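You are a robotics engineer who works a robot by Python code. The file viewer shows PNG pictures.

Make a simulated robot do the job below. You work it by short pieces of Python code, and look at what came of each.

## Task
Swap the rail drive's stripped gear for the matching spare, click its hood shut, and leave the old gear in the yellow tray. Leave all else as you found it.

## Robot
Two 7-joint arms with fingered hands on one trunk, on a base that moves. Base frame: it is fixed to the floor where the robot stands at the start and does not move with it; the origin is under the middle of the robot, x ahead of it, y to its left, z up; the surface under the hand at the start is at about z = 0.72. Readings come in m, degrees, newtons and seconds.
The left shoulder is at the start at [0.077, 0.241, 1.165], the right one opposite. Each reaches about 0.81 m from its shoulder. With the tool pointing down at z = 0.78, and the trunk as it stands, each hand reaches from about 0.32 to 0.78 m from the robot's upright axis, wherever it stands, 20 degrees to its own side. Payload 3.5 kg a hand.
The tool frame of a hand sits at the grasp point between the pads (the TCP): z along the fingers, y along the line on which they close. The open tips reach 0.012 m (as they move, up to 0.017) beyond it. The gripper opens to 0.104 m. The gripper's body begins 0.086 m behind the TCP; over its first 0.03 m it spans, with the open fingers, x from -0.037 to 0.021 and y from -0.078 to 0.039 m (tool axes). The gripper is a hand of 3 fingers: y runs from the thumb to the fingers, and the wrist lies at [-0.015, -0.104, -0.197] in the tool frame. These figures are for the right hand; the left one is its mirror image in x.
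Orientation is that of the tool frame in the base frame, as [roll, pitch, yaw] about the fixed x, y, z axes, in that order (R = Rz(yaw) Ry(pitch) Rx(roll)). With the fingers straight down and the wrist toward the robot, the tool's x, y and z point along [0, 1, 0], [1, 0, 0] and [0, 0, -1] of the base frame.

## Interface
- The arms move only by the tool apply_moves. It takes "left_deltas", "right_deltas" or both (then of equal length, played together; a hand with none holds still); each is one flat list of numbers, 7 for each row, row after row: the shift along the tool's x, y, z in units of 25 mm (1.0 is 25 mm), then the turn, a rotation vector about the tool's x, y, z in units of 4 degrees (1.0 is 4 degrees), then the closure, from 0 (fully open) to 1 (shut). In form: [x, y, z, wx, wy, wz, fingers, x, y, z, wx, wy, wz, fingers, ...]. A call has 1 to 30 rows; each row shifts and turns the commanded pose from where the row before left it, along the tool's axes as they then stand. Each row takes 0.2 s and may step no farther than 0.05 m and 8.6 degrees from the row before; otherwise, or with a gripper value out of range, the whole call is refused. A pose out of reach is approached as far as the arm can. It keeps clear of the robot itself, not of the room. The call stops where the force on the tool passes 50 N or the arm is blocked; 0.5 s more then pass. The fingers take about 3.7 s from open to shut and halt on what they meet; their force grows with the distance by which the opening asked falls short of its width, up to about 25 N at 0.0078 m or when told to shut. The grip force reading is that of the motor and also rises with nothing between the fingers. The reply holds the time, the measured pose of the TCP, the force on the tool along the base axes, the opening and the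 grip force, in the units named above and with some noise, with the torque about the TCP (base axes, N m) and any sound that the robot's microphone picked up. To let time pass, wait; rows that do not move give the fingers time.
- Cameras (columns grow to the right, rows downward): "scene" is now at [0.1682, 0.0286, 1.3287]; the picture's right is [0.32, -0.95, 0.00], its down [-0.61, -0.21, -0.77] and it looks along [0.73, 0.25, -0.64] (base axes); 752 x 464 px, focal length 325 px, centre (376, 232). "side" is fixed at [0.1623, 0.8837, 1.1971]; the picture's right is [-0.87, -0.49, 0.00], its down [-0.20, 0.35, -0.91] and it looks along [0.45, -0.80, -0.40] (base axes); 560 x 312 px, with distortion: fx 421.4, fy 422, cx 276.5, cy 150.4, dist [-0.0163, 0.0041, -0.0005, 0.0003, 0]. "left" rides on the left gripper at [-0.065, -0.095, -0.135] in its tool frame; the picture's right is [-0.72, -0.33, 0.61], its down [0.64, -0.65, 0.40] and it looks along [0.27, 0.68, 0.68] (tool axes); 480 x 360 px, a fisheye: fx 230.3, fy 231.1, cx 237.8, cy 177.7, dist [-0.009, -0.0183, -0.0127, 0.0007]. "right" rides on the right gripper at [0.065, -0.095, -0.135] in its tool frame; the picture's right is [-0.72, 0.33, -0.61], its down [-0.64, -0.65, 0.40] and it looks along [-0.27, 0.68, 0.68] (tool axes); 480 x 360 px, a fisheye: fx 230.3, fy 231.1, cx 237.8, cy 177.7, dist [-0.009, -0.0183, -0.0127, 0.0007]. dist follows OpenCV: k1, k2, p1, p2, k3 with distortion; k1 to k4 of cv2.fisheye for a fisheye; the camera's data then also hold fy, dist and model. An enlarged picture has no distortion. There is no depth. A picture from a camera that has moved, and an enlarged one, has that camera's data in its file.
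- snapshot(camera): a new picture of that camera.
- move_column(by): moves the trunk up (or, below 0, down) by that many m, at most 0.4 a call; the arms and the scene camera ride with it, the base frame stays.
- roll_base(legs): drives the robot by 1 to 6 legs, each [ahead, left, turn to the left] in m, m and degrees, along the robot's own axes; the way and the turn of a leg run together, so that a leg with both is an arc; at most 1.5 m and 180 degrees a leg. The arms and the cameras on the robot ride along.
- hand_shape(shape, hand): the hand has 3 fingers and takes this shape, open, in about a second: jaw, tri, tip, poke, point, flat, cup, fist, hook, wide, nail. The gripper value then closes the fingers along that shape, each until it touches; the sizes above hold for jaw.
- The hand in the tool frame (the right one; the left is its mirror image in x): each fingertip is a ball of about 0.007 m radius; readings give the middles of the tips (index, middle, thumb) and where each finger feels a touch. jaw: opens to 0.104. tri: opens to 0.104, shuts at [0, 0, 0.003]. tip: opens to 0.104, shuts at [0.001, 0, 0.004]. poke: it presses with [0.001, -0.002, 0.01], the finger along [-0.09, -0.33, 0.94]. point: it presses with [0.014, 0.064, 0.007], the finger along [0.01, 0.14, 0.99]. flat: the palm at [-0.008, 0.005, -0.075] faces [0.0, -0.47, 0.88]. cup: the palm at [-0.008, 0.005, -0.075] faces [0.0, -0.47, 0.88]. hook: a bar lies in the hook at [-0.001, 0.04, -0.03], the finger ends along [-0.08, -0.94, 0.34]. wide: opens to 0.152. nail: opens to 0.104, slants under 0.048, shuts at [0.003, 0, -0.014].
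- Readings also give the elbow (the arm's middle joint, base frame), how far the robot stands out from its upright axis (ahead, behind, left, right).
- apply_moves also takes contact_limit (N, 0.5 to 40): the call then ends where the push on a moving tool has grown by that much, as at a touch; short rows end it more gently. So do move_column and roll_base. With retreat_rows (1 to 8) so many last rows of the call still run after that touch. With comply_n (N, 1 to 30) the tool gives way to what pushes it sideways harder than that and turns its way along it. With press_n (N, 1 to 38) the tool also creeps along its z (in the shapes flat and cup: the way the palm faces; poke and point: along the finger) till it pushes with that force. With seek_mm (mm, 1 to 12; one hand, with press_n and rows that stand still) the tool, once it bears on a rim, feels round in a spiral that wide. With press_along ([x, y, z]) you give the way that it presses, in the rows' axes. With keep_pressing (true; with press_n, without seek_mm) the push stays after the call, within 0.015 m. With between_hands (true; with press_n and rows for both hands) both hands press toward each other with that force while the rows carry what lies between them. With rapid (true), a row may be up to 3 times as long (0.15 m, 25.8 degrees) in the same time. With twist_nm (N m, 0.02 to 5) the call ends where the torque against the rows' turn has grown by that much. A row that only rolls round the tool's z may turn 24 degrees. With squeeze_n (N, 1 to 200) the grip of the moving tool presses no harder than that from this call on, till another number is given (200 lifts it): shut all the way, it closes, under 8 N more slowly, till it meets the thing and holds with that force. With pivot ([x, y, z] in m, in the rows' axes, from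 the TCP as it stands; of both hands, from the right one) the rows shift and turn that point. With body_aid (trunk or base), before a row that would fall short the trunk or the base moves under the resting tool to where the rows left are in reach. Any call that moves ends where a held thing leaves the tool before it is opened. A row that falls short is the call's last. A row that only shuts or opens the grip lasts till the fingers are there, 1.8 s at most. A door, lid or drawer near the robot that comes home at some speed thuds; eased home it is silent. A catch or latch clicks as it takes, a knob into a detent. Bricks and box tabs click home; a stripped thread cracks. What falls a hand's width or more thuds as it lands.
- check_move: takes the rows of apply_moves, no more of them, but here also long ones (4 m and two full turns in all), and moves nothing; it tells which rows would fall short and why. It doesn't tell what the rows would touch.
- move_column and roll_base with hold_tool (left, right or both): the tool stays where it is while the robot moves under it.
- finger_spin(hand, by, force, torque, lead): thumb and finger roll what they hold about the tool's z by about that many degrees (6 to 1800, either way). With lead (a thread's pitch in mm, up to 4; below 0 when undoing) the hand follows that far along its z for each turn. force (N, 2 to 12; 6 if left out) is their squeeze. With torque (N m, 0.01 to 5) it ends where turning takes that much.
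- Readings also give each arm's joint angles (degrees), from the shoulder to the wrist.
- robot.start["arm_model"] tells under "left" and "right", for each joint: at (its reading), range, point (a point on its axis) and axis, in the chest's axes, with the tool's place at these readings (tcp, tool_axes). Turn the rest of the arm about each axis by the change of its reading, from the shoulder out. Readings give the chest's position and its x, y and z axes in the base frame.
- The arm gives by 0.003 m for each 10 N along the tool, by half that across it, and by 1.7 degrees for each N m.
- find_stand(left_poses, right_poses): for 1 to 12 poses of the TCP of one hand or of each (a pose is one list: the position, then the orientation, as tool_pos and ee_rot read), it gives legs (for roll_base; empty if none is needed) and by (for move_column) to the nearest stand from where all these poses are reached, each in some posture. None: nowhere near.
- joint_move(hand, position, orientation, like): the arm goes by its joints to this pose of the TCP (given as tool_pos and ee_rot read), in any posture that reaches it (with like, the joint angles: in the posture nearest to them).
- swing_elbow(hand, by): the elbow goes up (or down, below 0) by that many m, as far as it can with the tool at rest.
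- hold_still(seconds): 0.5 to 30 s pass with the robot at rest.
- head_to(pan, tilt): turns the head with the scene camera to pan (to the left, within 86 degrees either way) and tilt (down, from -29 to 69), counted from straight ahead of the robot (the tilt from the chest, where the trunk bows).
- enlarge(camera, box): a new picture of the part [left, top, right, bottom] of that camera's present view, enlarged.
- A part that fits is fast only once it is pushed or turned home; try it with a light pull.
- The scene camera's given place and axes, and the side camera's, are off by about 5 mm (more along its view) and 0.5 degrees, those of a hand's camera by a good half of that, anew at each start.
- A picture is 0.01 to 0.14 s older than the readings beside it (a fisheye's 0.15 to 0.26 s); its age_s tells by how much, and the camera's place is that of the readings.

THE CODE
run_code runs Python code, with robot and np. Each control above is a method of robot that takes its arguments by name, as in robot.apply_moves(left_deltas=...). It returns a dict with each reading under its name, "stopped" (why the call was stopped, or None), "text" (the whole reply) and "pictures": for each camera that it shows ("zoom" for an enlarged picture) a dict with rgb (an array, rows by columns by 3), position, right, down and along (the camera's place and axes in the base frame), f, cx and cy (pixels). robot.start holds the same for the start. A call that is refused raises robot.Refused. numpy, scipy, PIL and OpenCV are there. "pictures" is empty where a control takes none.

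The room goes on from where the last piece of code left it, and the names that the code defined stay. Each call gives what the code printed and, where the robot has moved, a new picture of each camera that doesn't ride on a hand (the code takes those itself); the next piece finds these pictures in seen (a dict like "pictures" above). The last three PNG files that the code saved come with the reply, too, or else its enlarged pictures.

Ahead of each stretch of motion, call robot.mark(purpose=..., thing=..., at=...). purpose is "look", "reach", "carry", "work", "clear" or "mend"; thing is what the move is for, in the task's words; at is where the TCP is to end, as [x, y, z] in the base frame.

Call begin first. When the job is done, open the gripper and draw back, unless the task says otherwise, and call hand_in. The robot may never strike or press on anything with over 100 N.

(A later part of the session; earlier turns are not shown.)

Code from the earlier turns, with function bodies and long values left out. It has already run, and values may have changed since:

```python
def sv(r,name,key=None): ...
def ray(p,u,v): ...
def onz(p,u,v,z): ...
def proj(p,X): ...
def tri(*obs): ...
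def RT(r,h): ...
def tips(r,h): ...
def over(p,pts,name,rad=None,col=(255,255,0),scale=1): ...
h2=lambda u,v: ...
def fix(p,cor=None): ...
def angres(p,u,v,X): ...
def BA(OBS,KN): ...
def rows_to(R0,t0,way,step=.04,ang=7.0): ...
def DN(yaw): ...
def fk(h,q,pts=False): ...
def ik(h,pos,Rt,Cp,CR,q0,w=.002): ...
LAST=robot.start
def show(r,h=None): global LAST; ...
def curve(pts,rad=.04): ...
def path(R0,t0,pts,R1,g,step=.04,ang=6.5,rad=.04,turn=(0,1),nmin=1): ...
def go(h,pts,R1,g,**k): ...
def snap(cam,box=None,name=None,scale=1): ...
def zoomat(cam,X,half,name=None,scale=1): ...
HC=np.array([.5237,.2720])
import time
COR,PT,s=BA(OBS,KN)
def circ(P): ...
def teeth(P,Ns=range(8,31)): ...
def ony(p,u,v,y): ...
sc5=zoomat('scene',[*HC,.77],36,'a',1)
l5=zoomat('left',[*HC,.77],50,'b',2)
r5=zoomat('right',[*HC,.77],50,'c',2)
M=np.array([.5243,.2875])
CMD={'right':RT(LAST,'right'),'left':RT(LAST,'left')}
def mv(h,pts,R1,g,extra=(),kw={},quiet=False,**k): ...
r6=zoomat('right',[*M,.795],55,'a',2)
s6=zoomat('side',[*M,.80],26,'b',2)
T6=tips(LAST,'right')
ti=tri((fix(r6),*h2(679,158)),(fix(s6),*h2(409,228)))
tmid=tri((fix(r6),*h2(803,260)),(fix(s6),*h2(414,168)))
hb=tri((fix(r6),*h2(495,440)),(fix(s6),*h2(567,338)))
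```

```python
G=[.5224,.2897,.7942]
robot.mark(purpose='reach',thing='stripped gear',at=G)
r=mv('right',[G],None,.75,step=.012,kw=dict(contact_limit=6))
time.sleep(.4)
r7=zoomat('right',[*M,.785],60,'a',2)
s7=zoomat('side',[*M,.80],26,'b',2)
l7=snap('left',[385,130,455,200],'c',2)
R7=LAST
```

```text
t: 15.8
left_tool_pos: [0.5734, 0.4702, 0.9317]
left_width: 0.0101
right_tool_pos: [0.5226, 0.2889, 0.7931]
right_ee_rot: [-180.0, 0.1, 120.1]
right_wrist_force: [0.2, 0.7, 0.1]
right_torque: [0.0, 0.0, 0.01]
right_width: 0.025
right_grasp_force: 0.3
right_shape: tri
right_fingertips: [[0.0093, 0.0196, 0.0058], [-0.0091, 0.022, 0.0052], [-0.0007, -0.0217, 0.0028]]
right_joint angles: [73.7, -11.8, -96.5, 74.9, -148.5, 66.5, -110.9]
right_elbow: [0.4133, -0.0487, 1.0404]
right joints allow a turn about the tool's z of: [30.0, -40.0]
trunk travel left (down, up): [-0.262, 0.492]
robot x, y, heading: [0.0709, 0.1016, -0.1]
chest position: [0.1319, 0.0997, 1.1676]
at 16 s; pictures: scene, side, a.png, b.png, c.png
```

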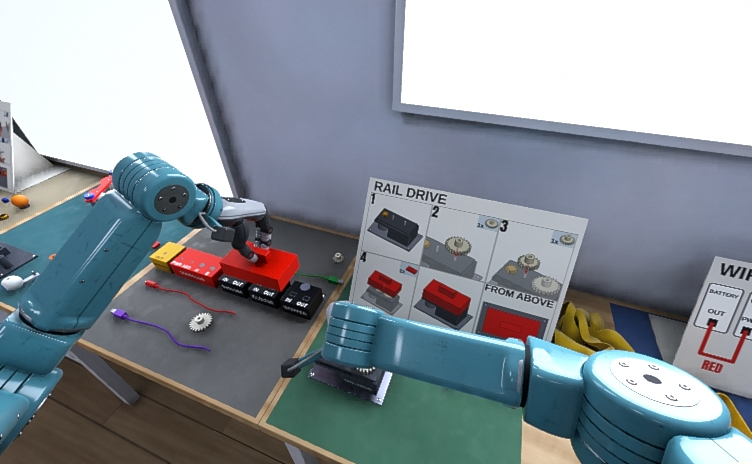

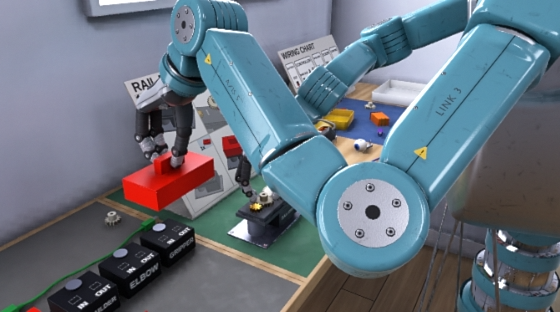

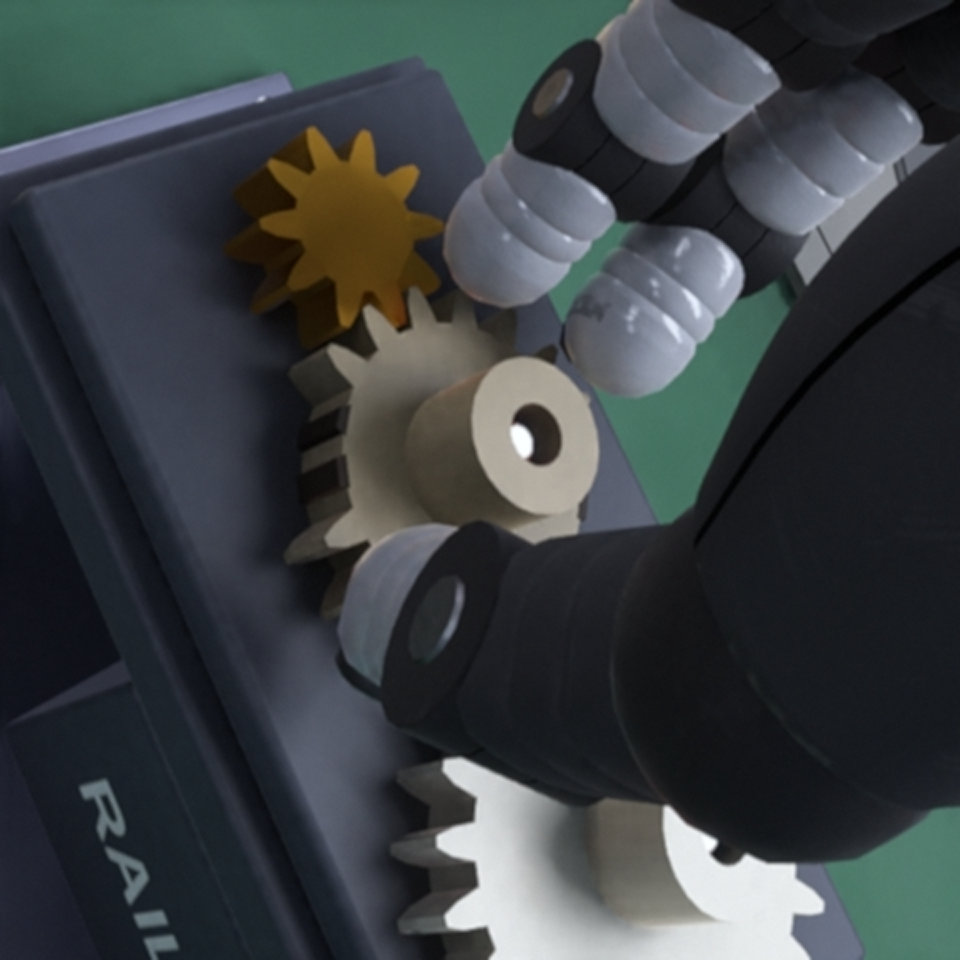

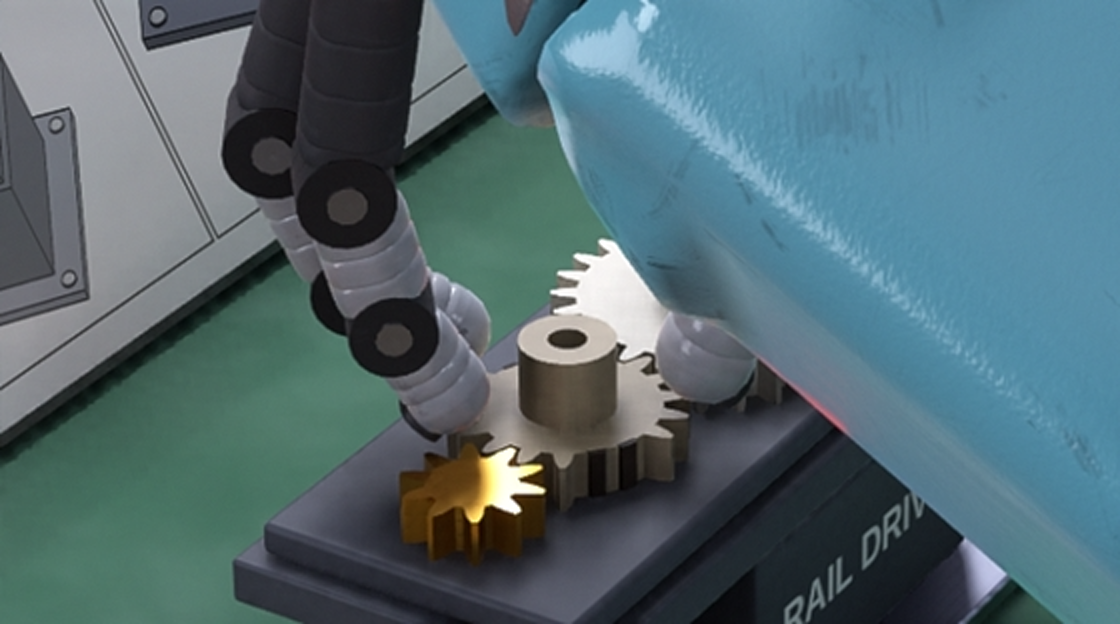

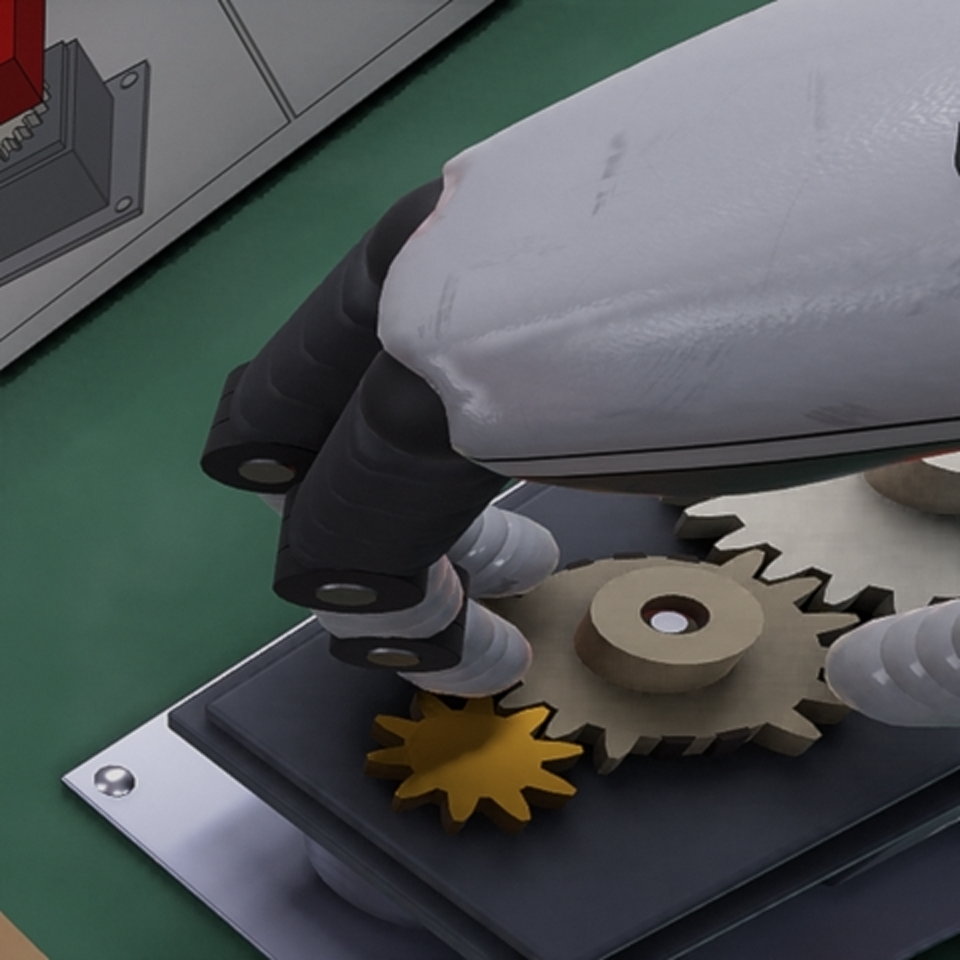

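```python
ti=tri((fix(r7),*h2(508,243)),(fix(s7),*h2(447,394)))
tmid=tri((fix(r7),*h2(629,336)),(fix(s7),*h2(451,327)))
th=tri((fix(r7),*h2(412,620)),(fix(s7),*h2(704,356)))
hb=tri((fix(r7),*h2(536,434)),(fix(s7),*h2(567,338)))
R,t=RT(LAST,'right')
for x in (ti,tmid,th,hb): print(R.T@(x[0]-t),x[1])
robot.mark(purpose='reach',thing='stripped gear',at=G)
r=show(robot.apply_moves(right_deltas=[0,0,0,0,0,0,1.]*4,squeeze_n=15),'right')
time.sleep(.3)
r8=zoomat('right',[*M,.785],60,'a',2)
s8=zoomat('side',[*M,.80],26,'b',2)
l8=snap('left',[385,130,455,200],'c',2)
R8=LAST
```

```text
[0.0081 0.0184 0.0029] [0.0, 0.0]
[-0.0092  0.0182  0.001 ] [0.0003, 0.0003]
[ 0.0005 -0.023   0.0014] [0.0011, 0.0011]
[-0.0025 -0.0007 -0.0007] [0.0004, 0.0004]
t: 17.9
left_tool_pos: [0.5733, 0.4702, 0.9317]
left_width: 0.0101
right_tool_pos: [0.523, 0.287, 0.7949]
right_ee_rot: [180.0, 0.2, 119.9]
right_wrist_force: [0.0, -1.2, 0.0]
right_mean force: [-0.21, -0.28, 0.55]
right_torque: [-0.01, 0.03, -0.03]
right_width: 0.0057
right_grasp_force: 10.1
right_shape: tri
right_fingertips: [[0.0081, 0.008, 0.0042], [-0.0085, 0.0117, 0.0041], [-0.0003, -0.012, 0.0027]]
right_touch: [[0.0043, 0.0053, 0.0047], [-0.0047, 0.0079, 0.0039], [-0.0002, -0.0061, 0.0024]]
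right_joint angles: [72.6, -11.7, -95.3, 74.8, -149.5, 67.0, -112.0]
right_elbow: [0.4109, -0.0492, 1.0321]
right joints allow a turn about the tool's z of: [30.0, -40.0]
trunk travel left (down, up): [-0.262, 0.492]
robot x, y, heading: [0.0709, 0.1016, -0.1]
chest position: [0.1318, 0.0997, 1.1677]
at 18 s; pictures: scene, side, a.png, b.png, c.png
```

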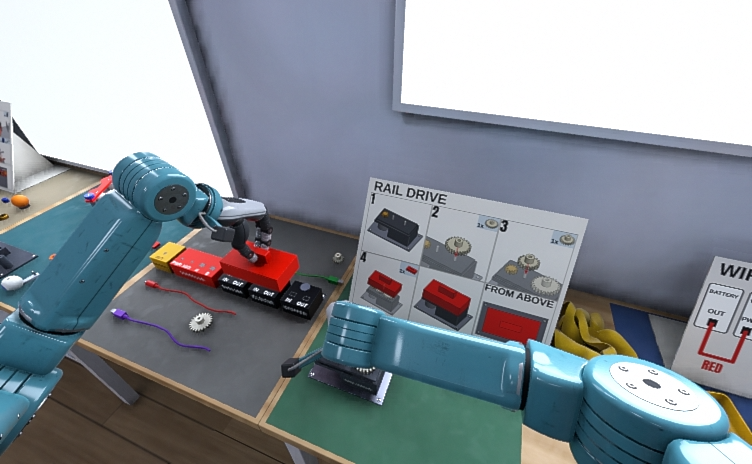

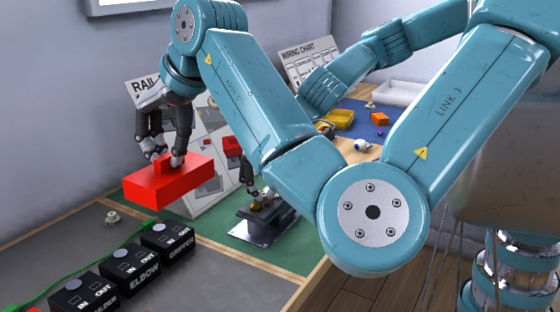

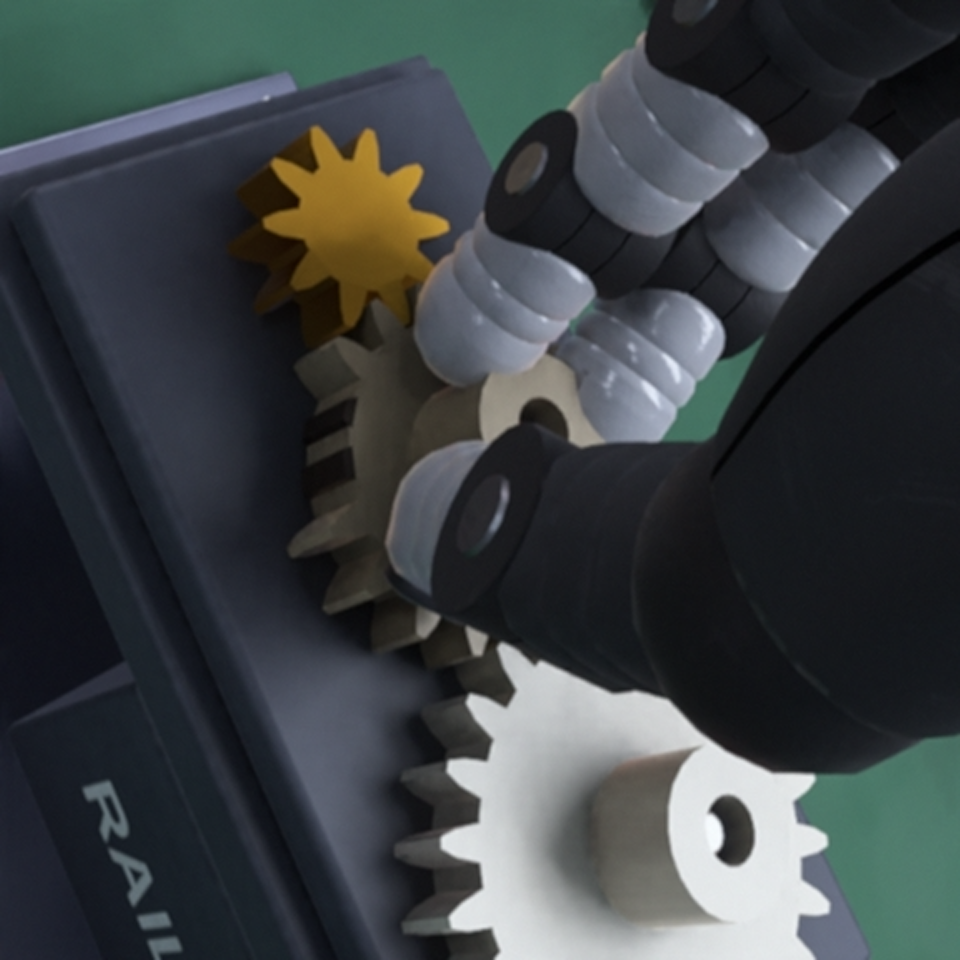

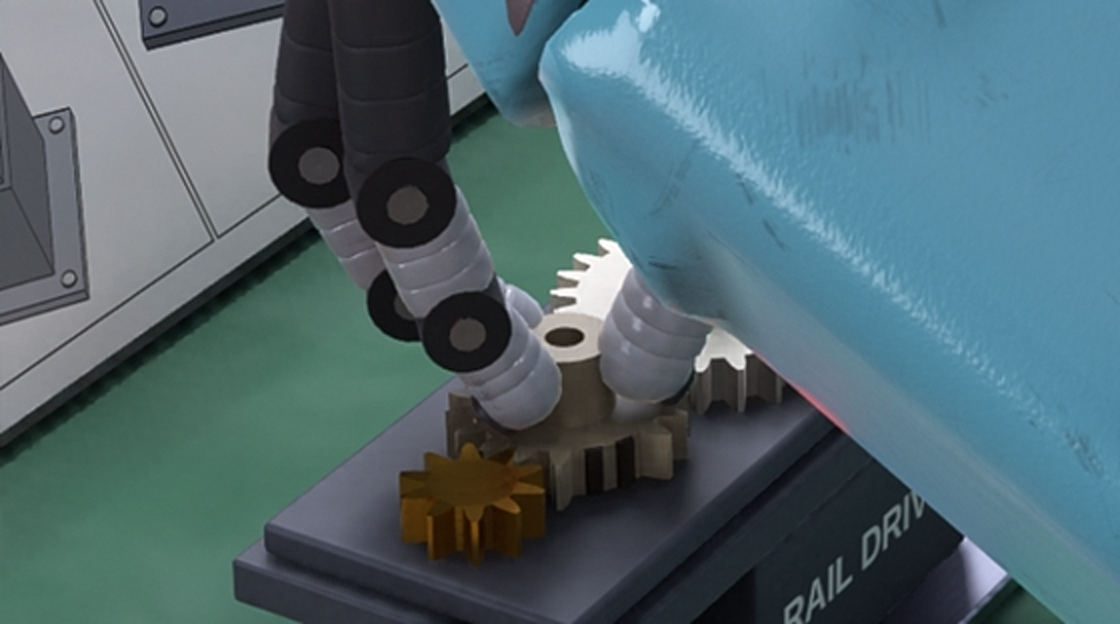

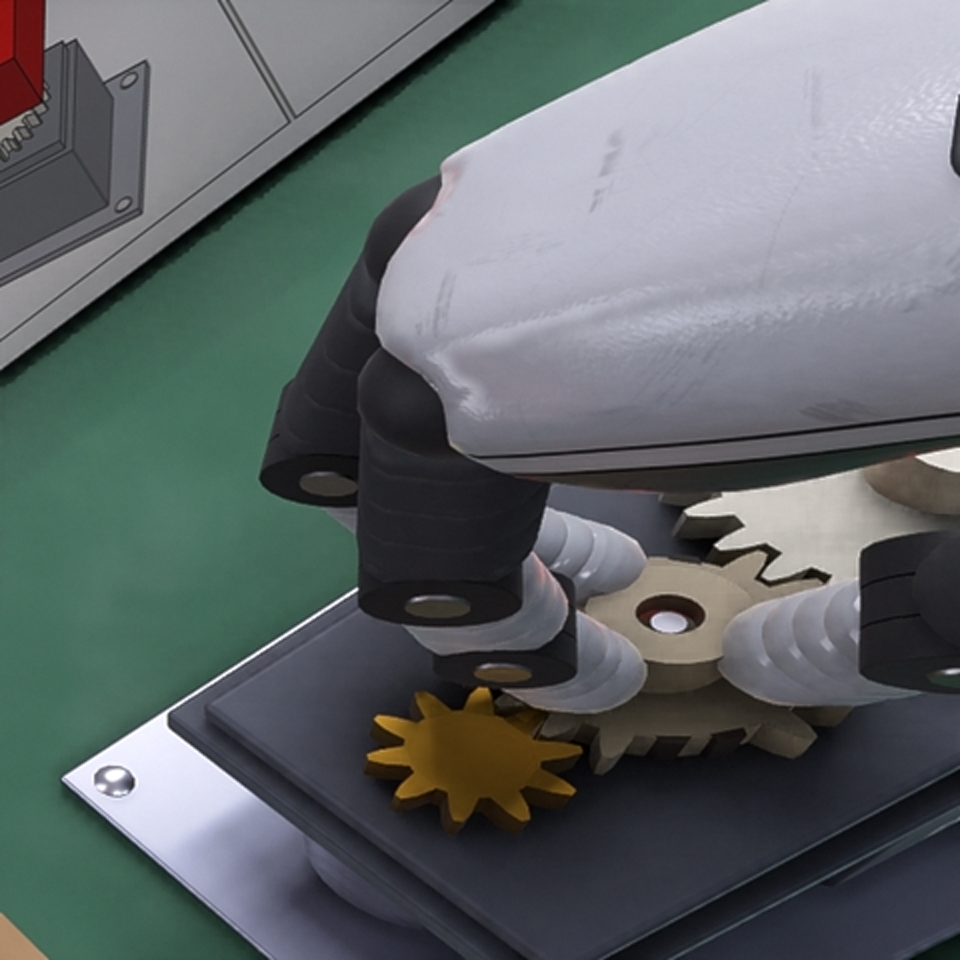

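```python
P=[G[0],G[1],G[2]+.03]
robot.mark(purpose='work',thing='stripped gear',at=P)
r=mv('right',[P],None,1.,step=.005,kw=dict(contact_limit=20))
time.sleep(.3)
r9=zoomat('right',[*M,.80],60,'a',2)
s9=zoomat('side',[*M,.80],26,'b',2)
l9=snap('left',[385,130,455,200],'c',2)
R9=LAST
```

```text
t: 19.9
left_tool_pos: [0.5734, 0.4702, 0.9317]
left_width: 0.0101
right_tool_pos: [0.5229, 0.289, 0.8238]
right_ee_rot: [180.0, 0.2, 119.9]
right_wrist_force: [0.3, 0.3, -0.4]
right_torque: [0.03, 0.02, -0.01]
right_width: 0.0057
right_grasp_force: 10.2
right_shape: tri
right_fingertips: [[0.0081, 0.008, 0.0042], [-0.0085, 0.0117, 0.0041], [-0.0003, -0.012, 0.0027]]
right_touch: [[0.0058, 0.005, 0.0048], [-0.0055, 0.0079, 0.0036], [-0.0002, -0.006, 0.0029]]
right_joint angles: [75.7, -11.1, -93.3, 78.4, -146.8, 70.5, -112.2]
right_elbow: [0.4183, -0.0546, 1.0498]
right joints allow a turn about the tool's z of: [30.0, -40.0]
trunk travel left (down, up): [-0.262, 0.492]
robot x, y, heading: [0.0709, 0.1016, -0.1]
chest position: [0.1319, 0.0997, 1.1677]
at 20 s; pictures: scene, side, a.png, b.png, c.png
```

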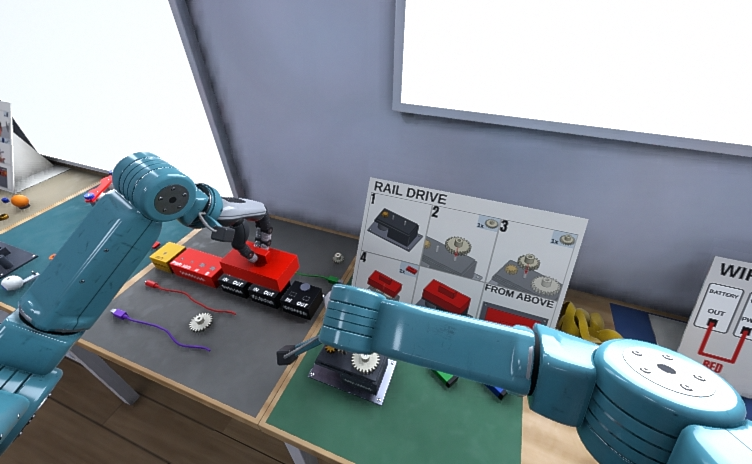

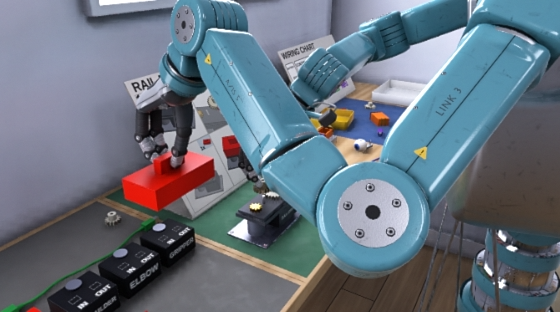

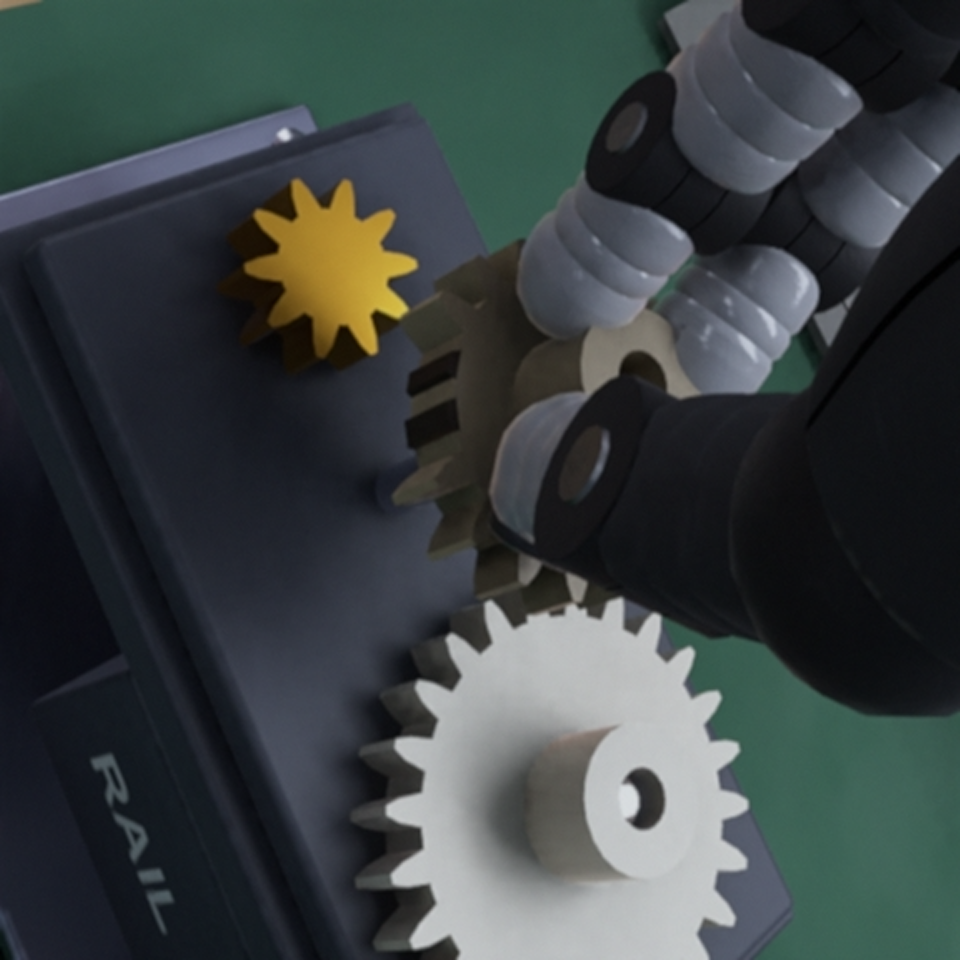

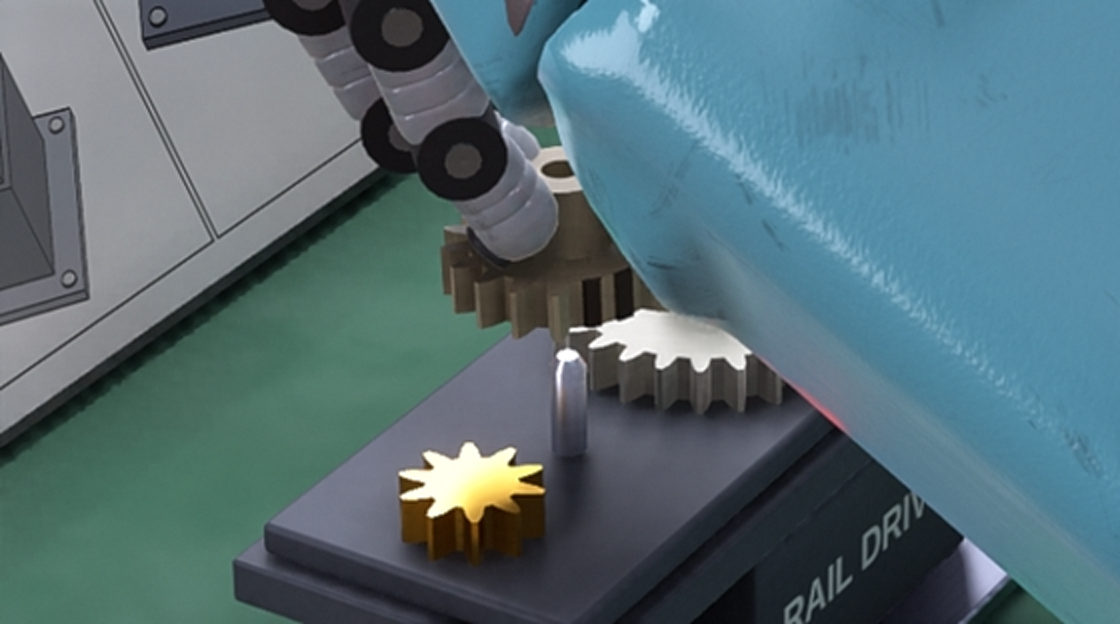

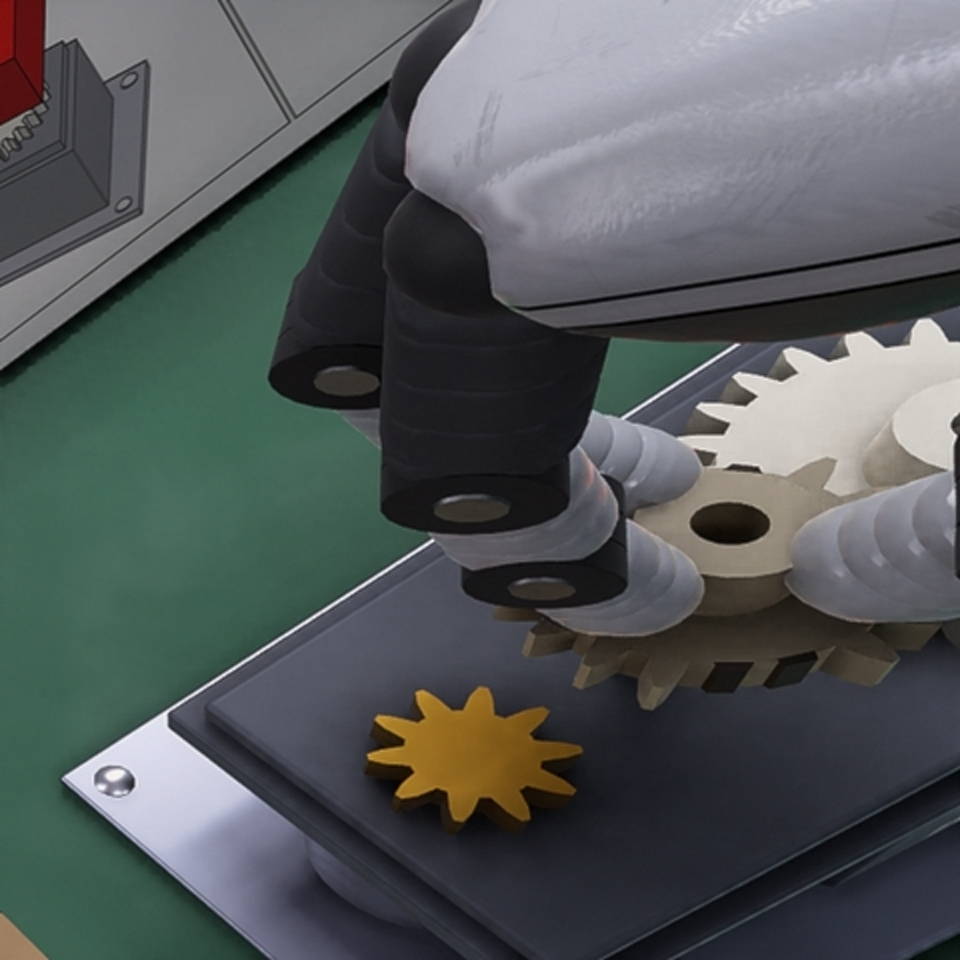

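```python
pts=[[.523,.283,.865],[.54,-.05,.875],[.612,-.315,.85],[.618,-.324,.81]]
rows=path(*CMD['right'],pts,DN(72),1.,step=.045)
c=robot.check_move(right_deltas=rows+[0,0,2.5,0,0,0,1.]); print(len(rows)//7,c['text'])
if 'every row' in c['text']:
    robot.mark(purpose='carry',thing='old gear',at=[.618,-.324,.748])
    r=mv('right',pts,DN(72),1.,step=.045)
    time.sleep(.3)
    r10=snap('right',None,'a',2)
    s10=zoomat('side',[.618,-.324,.76],26,'b',2)
    r10z=zoomat('right',[.618,-.324,.74],85,'c',2)
```

```text
17 every row is in reach
right fingertips at the last pose, as now bent (base frame): [[0.628, -0.32, 0.744], [0.625, -0.338, 0.744], [0.606, -0.322, 0.745]]
t: 23.7
left_tool_pos: [0.5734, 0.4702, 0.9317]
left_width: 0.0101
right_tool_pos: [0.6199, -0.3255, 0.811]
right_ee_rot: [179.8, 0.3, 71.9]
right_wrist_force: [0.1, 0.1, 0.8]
right_torque: [0.01, -0.02, 0.0]
right_width: 0.0067
right_grasp_force: 10.7
right_shape: tri
right_fingertips: [[0.0095, 0.0079, 0.0031], [-0.0085, 0.0117, 0.0041], [0.0002, -0.0106, 0.0025]]
right_touch: [[0.006, 0.0053, 0.0023], [-0.0059, 0.0078, 0.0039], [0.0006, -0.006, 0.0028]]
right_joint angles: [71.2, 69.0, -84.1, 97.1, -138.7, 50.4, -113.9]
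right_elbow: [0.2723, -0.4106, 1.1075]
right joints allow a turn about the tool's z of: [130.0, -30.0]
trunk travel left (down, up): [-0.262, 0.492]
robot x, y, heading: [0.0709, 0.1016, -0.1]
chest position: [0.1323, 0.0992, 1.1673]
at 24 s; pictures: scene, side, a.png, b.png, c.png
```

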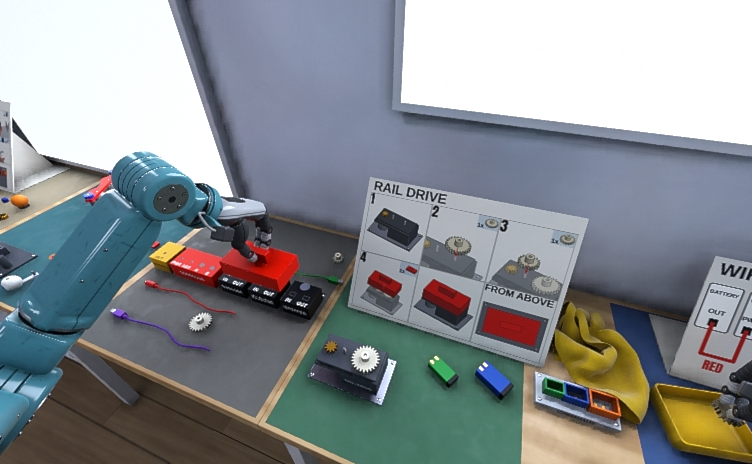

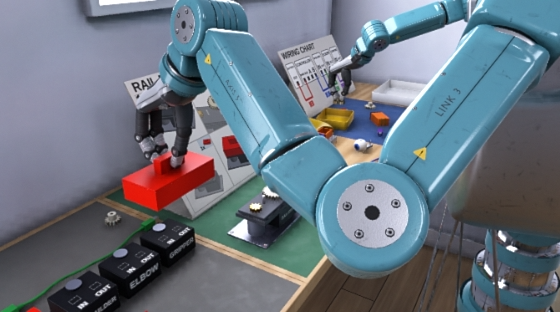

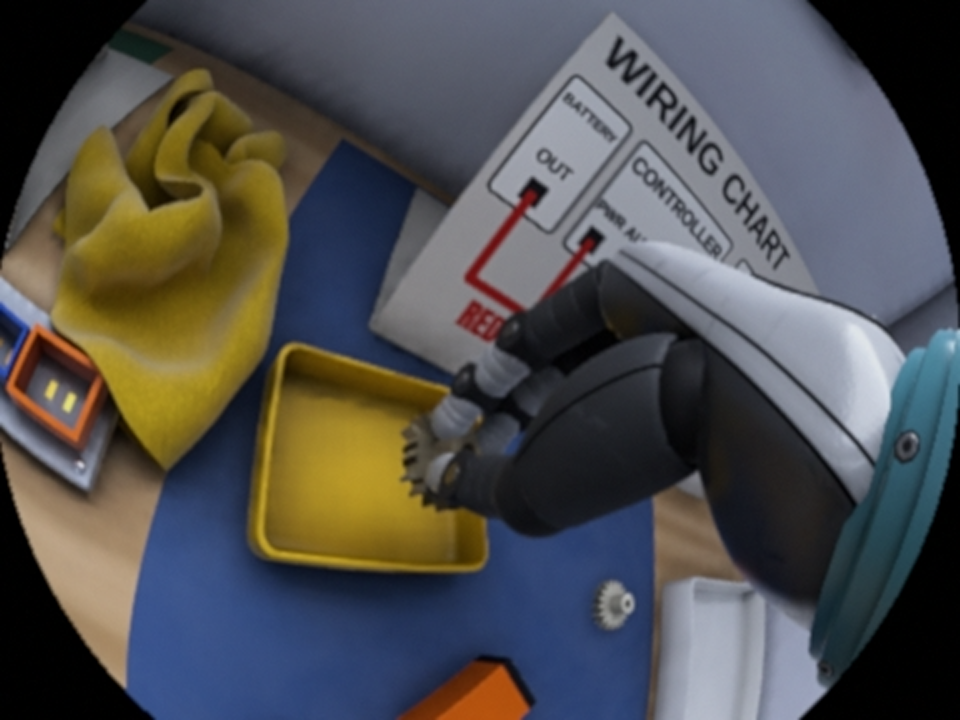

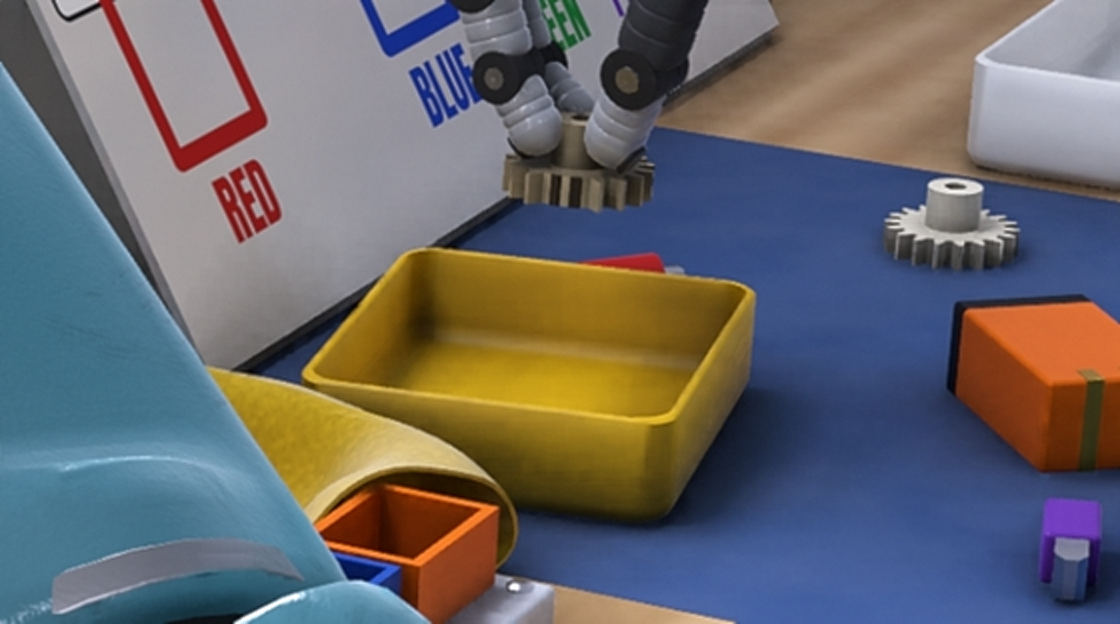

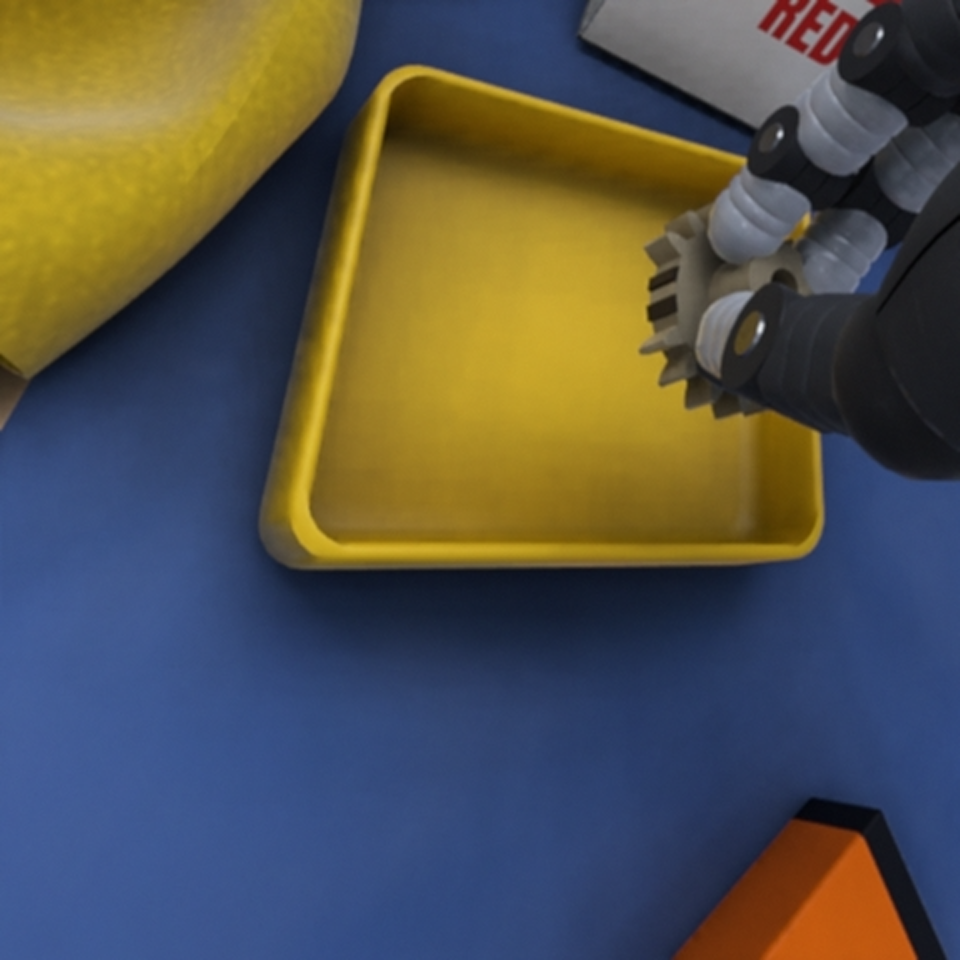

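```python
cs=[tri((fix(r10z),*h2(*a)),(fix(s10),*h2(*b))) for a,b in [((398,76),(308,380)),((308,540),(668,421)),((812,543),(750,287))]]
print(cs,(cs[0][0]+cs[2][0])/2)
rC2=snap('right',[288,284,326,322],'a',2)
l10=snap('left',[385,130,455,200],'b',2)
sc10=zoomat('scene',[*HC,.78],25,'c',1)
s10d=zoomat('side',[*M,.80],26)
```

```text
[(array([ 0.6622, -0.2633,  0.7522]), [0.0002, 0.0002]), (array([ 0.5708, -0.2781,  0.7531]), [0.0019, 0.0019]), (array([ 0.5875, -0.3838,  0.7553]), [0.0018, 0.0018])] [ 0.6248 -0.3235  0.7538]
at 24 s; pictures: a.png, b.png, c.png
```

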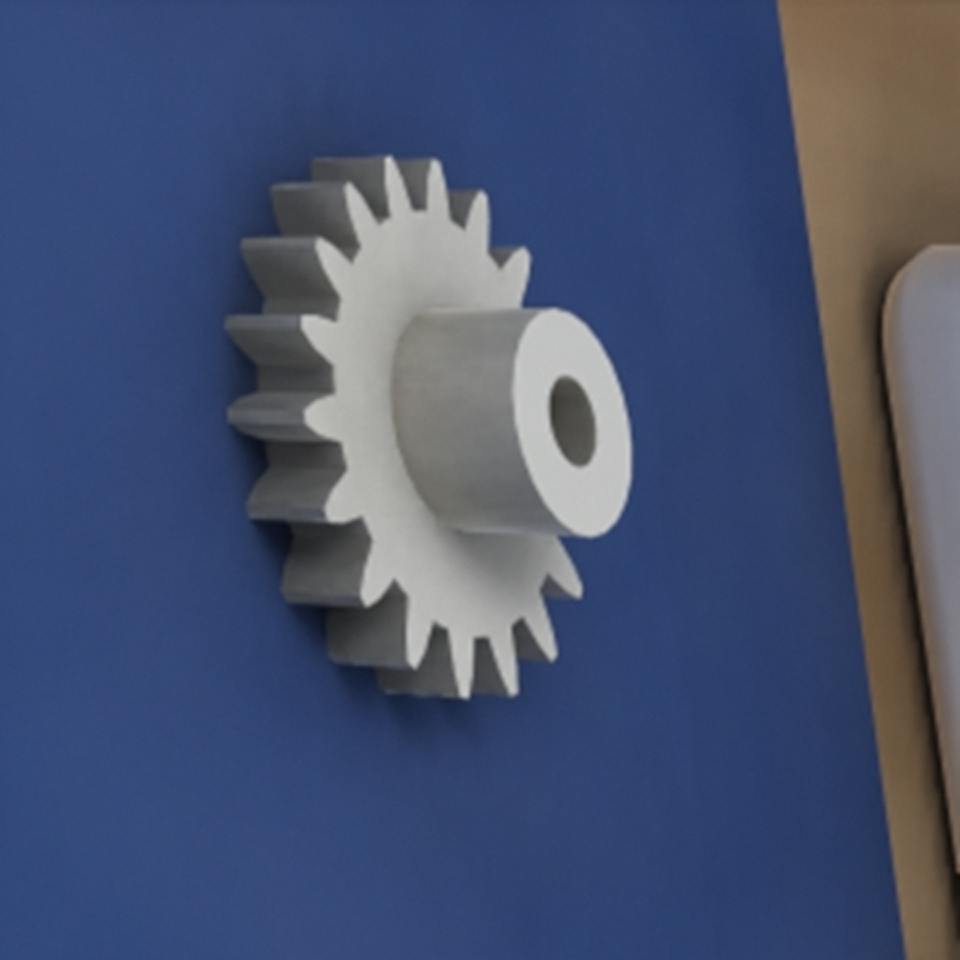

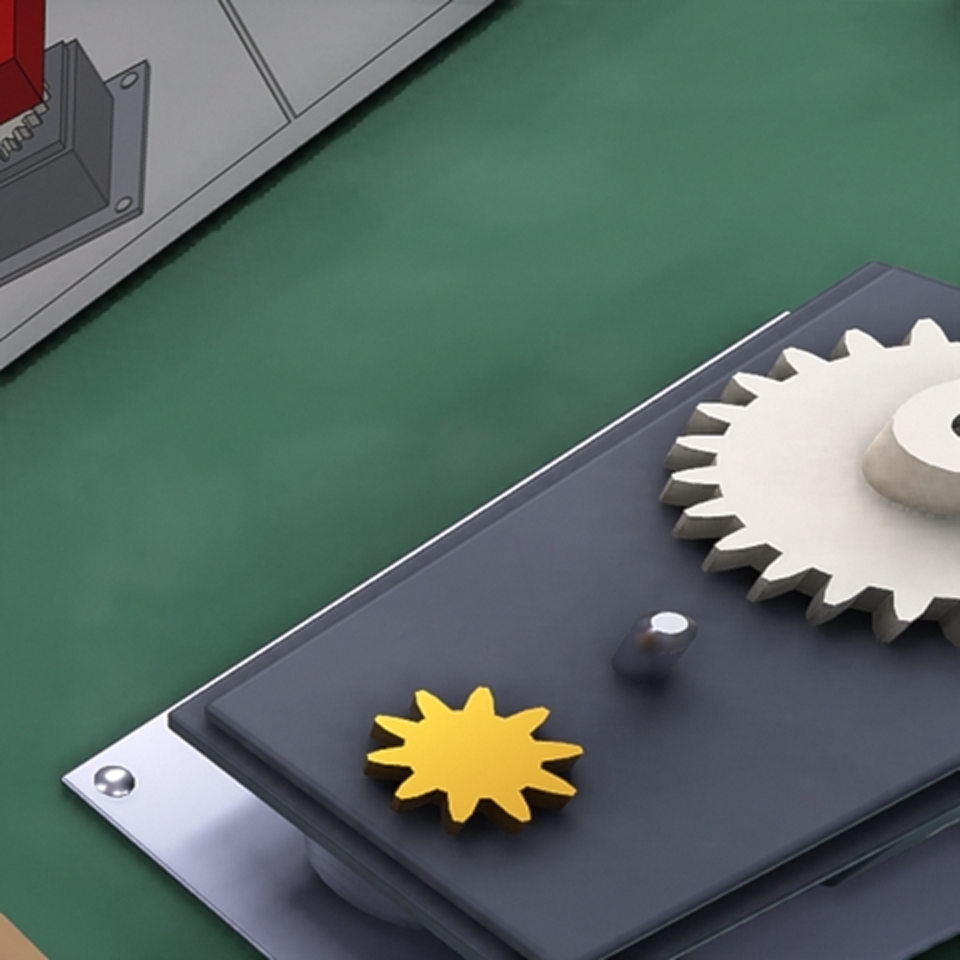

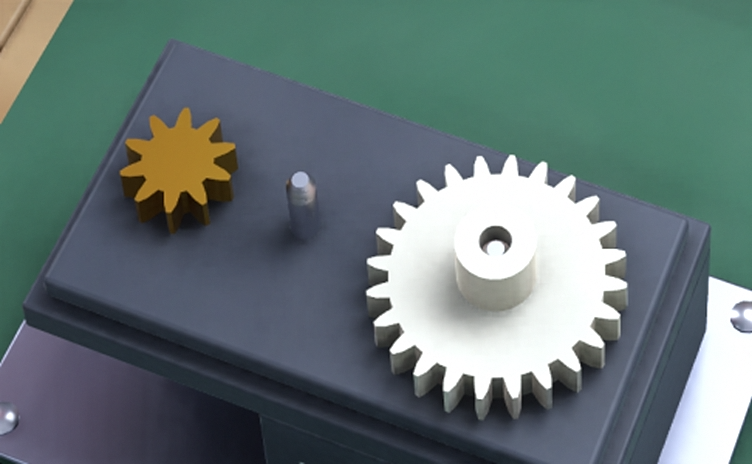

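```python
tc2=[(527,250),(484,192),(437,160),(390,157),(347,184),(317,241),(302,322),(304,416),(327,512),(365,600),(412,665),(465,697),(515,694),(555,658),(581,595)]
print(teeth(np.array([onz(fix(rC2),*h2(*q),.7315) for q in tc2])), onz(fix(rC2),*h2(573,421),.7435))
print(tri((fix(rC2),*h2(573,421)),(fix(s10),*h2(955,186))))
P=[.6235,-.3235,.745]
robot.mark(purpose='carry',thing='old gear',at=P)
r=mv('right',[[.6235,-.3235,.775],[.6235,-.3235,.741]],None,1.,step=.008,kw=dict(contact_limit=3))
time.sleep(.3)
a=zoomat('right',[.618,-.324,.74],85,'a',2)
```

```text
(array([ 0.5779, -0.5296]), np.float64(0.0193), 18, np.float64(0.996), np.float64(15.05)) [ 0.5778 -0.5291  0.7435]
(array([ 0.5758, -0.5277,  0.7461]), [0.0022, 0.0022])
t: 27.4
left_tool_pos: [0.5732, 0.4703, 0.9316]
left_width: 0.0101
right_tool_pos: [0.6234, -0.3248, 0.7447]
right_ee_rot: [179.9, 0.0, 71.8]
right_wrist_force: [-0.1, -0.1, 1.1]
right_torque: [-0.01, 0.03, -0.02]
right_width: 0.0066
right_grasp_force: 13.3
right_shape: tri
right_fingertips: [[0.0095, 0.0079, 0.0031], [-0.0077, 0.0107, 0.0032], [0.0011, -0.0114, 0.0022]]
right_touch: [[0.0063, 0.004, 0.003], [-0.0048, 0.008, 0.0057], [0.0007, -0.0061, 0.0031]]
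right_joint angles: [64.6, 62.7, -85.2, 87.1, -144.7, 42.7, -109.8]
right_elbow: [0.2907, -0.3976, 1.0721]
right joints allow a turn about the tool's z of: [110.0, -20.0]
trunk travel left (down, up): [-0.261, 0.493]
robot x, y, heading: [0.0709, 0.1016, -0.1]
chest position: [0.1321, 0.0993, 1.1673]
stopped in row 11 (right hand): the force on the tool changed by as much as was asked; the commanded pose now lies on the row's line, as far along as the tool got
at 27 s; pictures: scene, side, a.png
```

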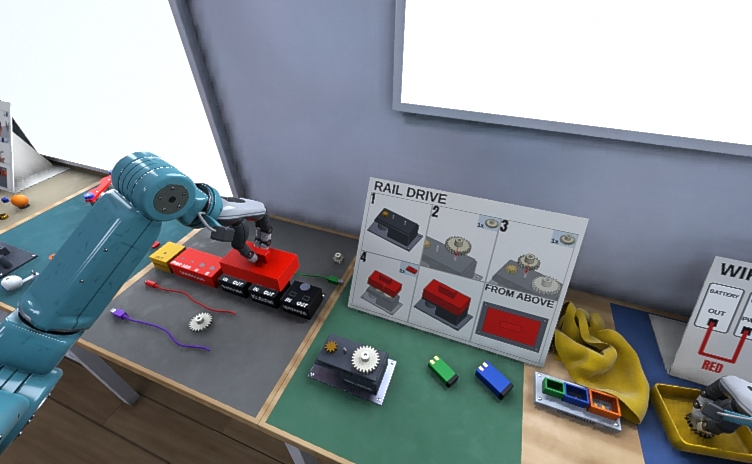

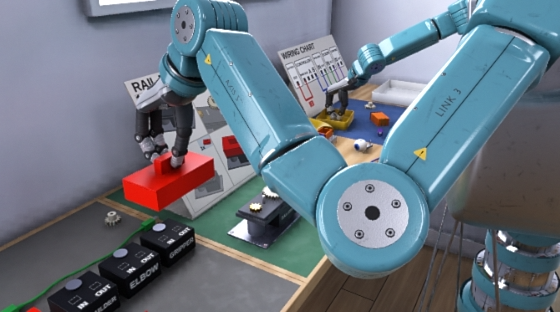

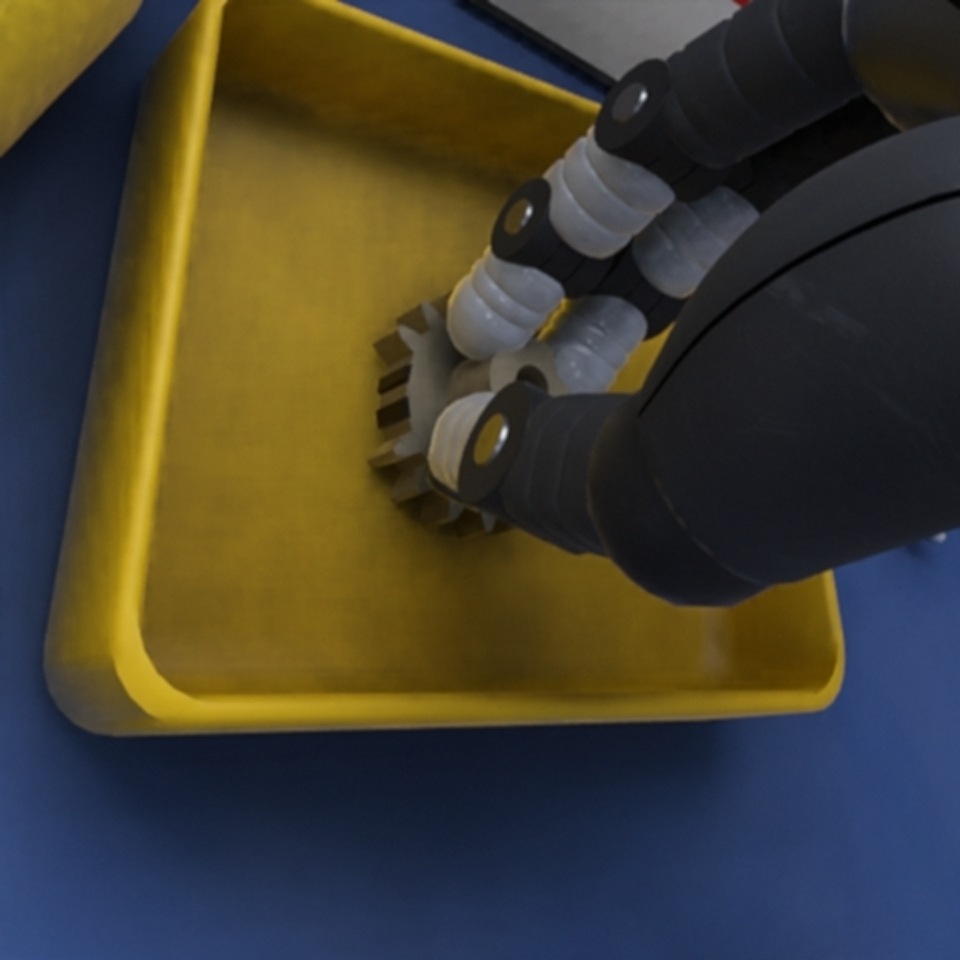

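```python
CMD['right']=(DN(72),np.array([.6235,-.3235,.7447]))
Cxy=[.5775,-.5295]
pts=[[.6235,-.3235,.81],[Cxy[0]+.002,Cxy[1]+.01,.81],[*Cxy,.768]]
rows=path(*CMD['right'],pts,DN(56.35),.68,step=.04,turn=(.15,.9))
for i in range(3): rows[7*i+6]=.77
c=robot.check_move(right_deltas=rows+[0,0,1.1,0,0,0,.7]); print(len(rows)//7,c['text'])
if 'every row' in c['text']:
    robot.mark(purpose='clear',thing='old gear',at=[.6235,-.3235,.7447])
    r=robot.apply_moves(right_deltas=[0,0,0,0,0,0,.77]); print(r['right_width'],r['stopped'])
    robot.mark(purpose='reach',thing='matching spare',at=[*Cxy,.742])
    r=show(robot.apply_moves(right_deltas=rows),'right'); CMD['right']=(DN(56.35),np.array(pts[-1]))
    time.sleep(.4)
    r11=zoomat('right',[*Cxy,.742],55,'a',2)
    s11=zoomat('side',[.6,-.45,.75],24,'b',2)
```

```text
9 every row is in reach
right fingertips at the last pose, as now bent (base frame): [[0.589, -0.528, 0.737], [0.582, -0.544, 0.736], [0.568, -0.524, 0.737]]
0.0257 None
t: 31.1
left_tool_pos: [0.5733, 0.4701, 0.9318]
left_width: 0.0101
right_tool_pos: [0.5774, -0.5313, 0.7668]
right_ee_rot: [179.9, -0.1, 56.2]
right_wrist_force: [0.3, 0.2, 0.5]
right_torque: [-0.02, -0.02, -0.01]
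right_width: 0.0308
right_grasp_force: 0.1
right_shape: tri
right_fingertips: [[0.0082, 0.0244, 0.0043], [-0.0086, 0.0235, 0.0041], [0.0003, -0.024, 0.0034]]
right_joint angles: [63.0, 73.8, -83.0, 66.7, -119.1, 30.0, -131.2]
right_elbow: [0.2459, -0.4206, 1.0998]
right joints allow a turn about the tool's z of: [80.0, 0.0]
trunk travel left (down, up): [-0.261, 0.493]
robot x, y, heading: [0.0708, 0.1016, -0.1]
chest position: [0.1322, 0.0992, 1.1673]
at 31 s; pictures: scene, side, a.png, b.png
```

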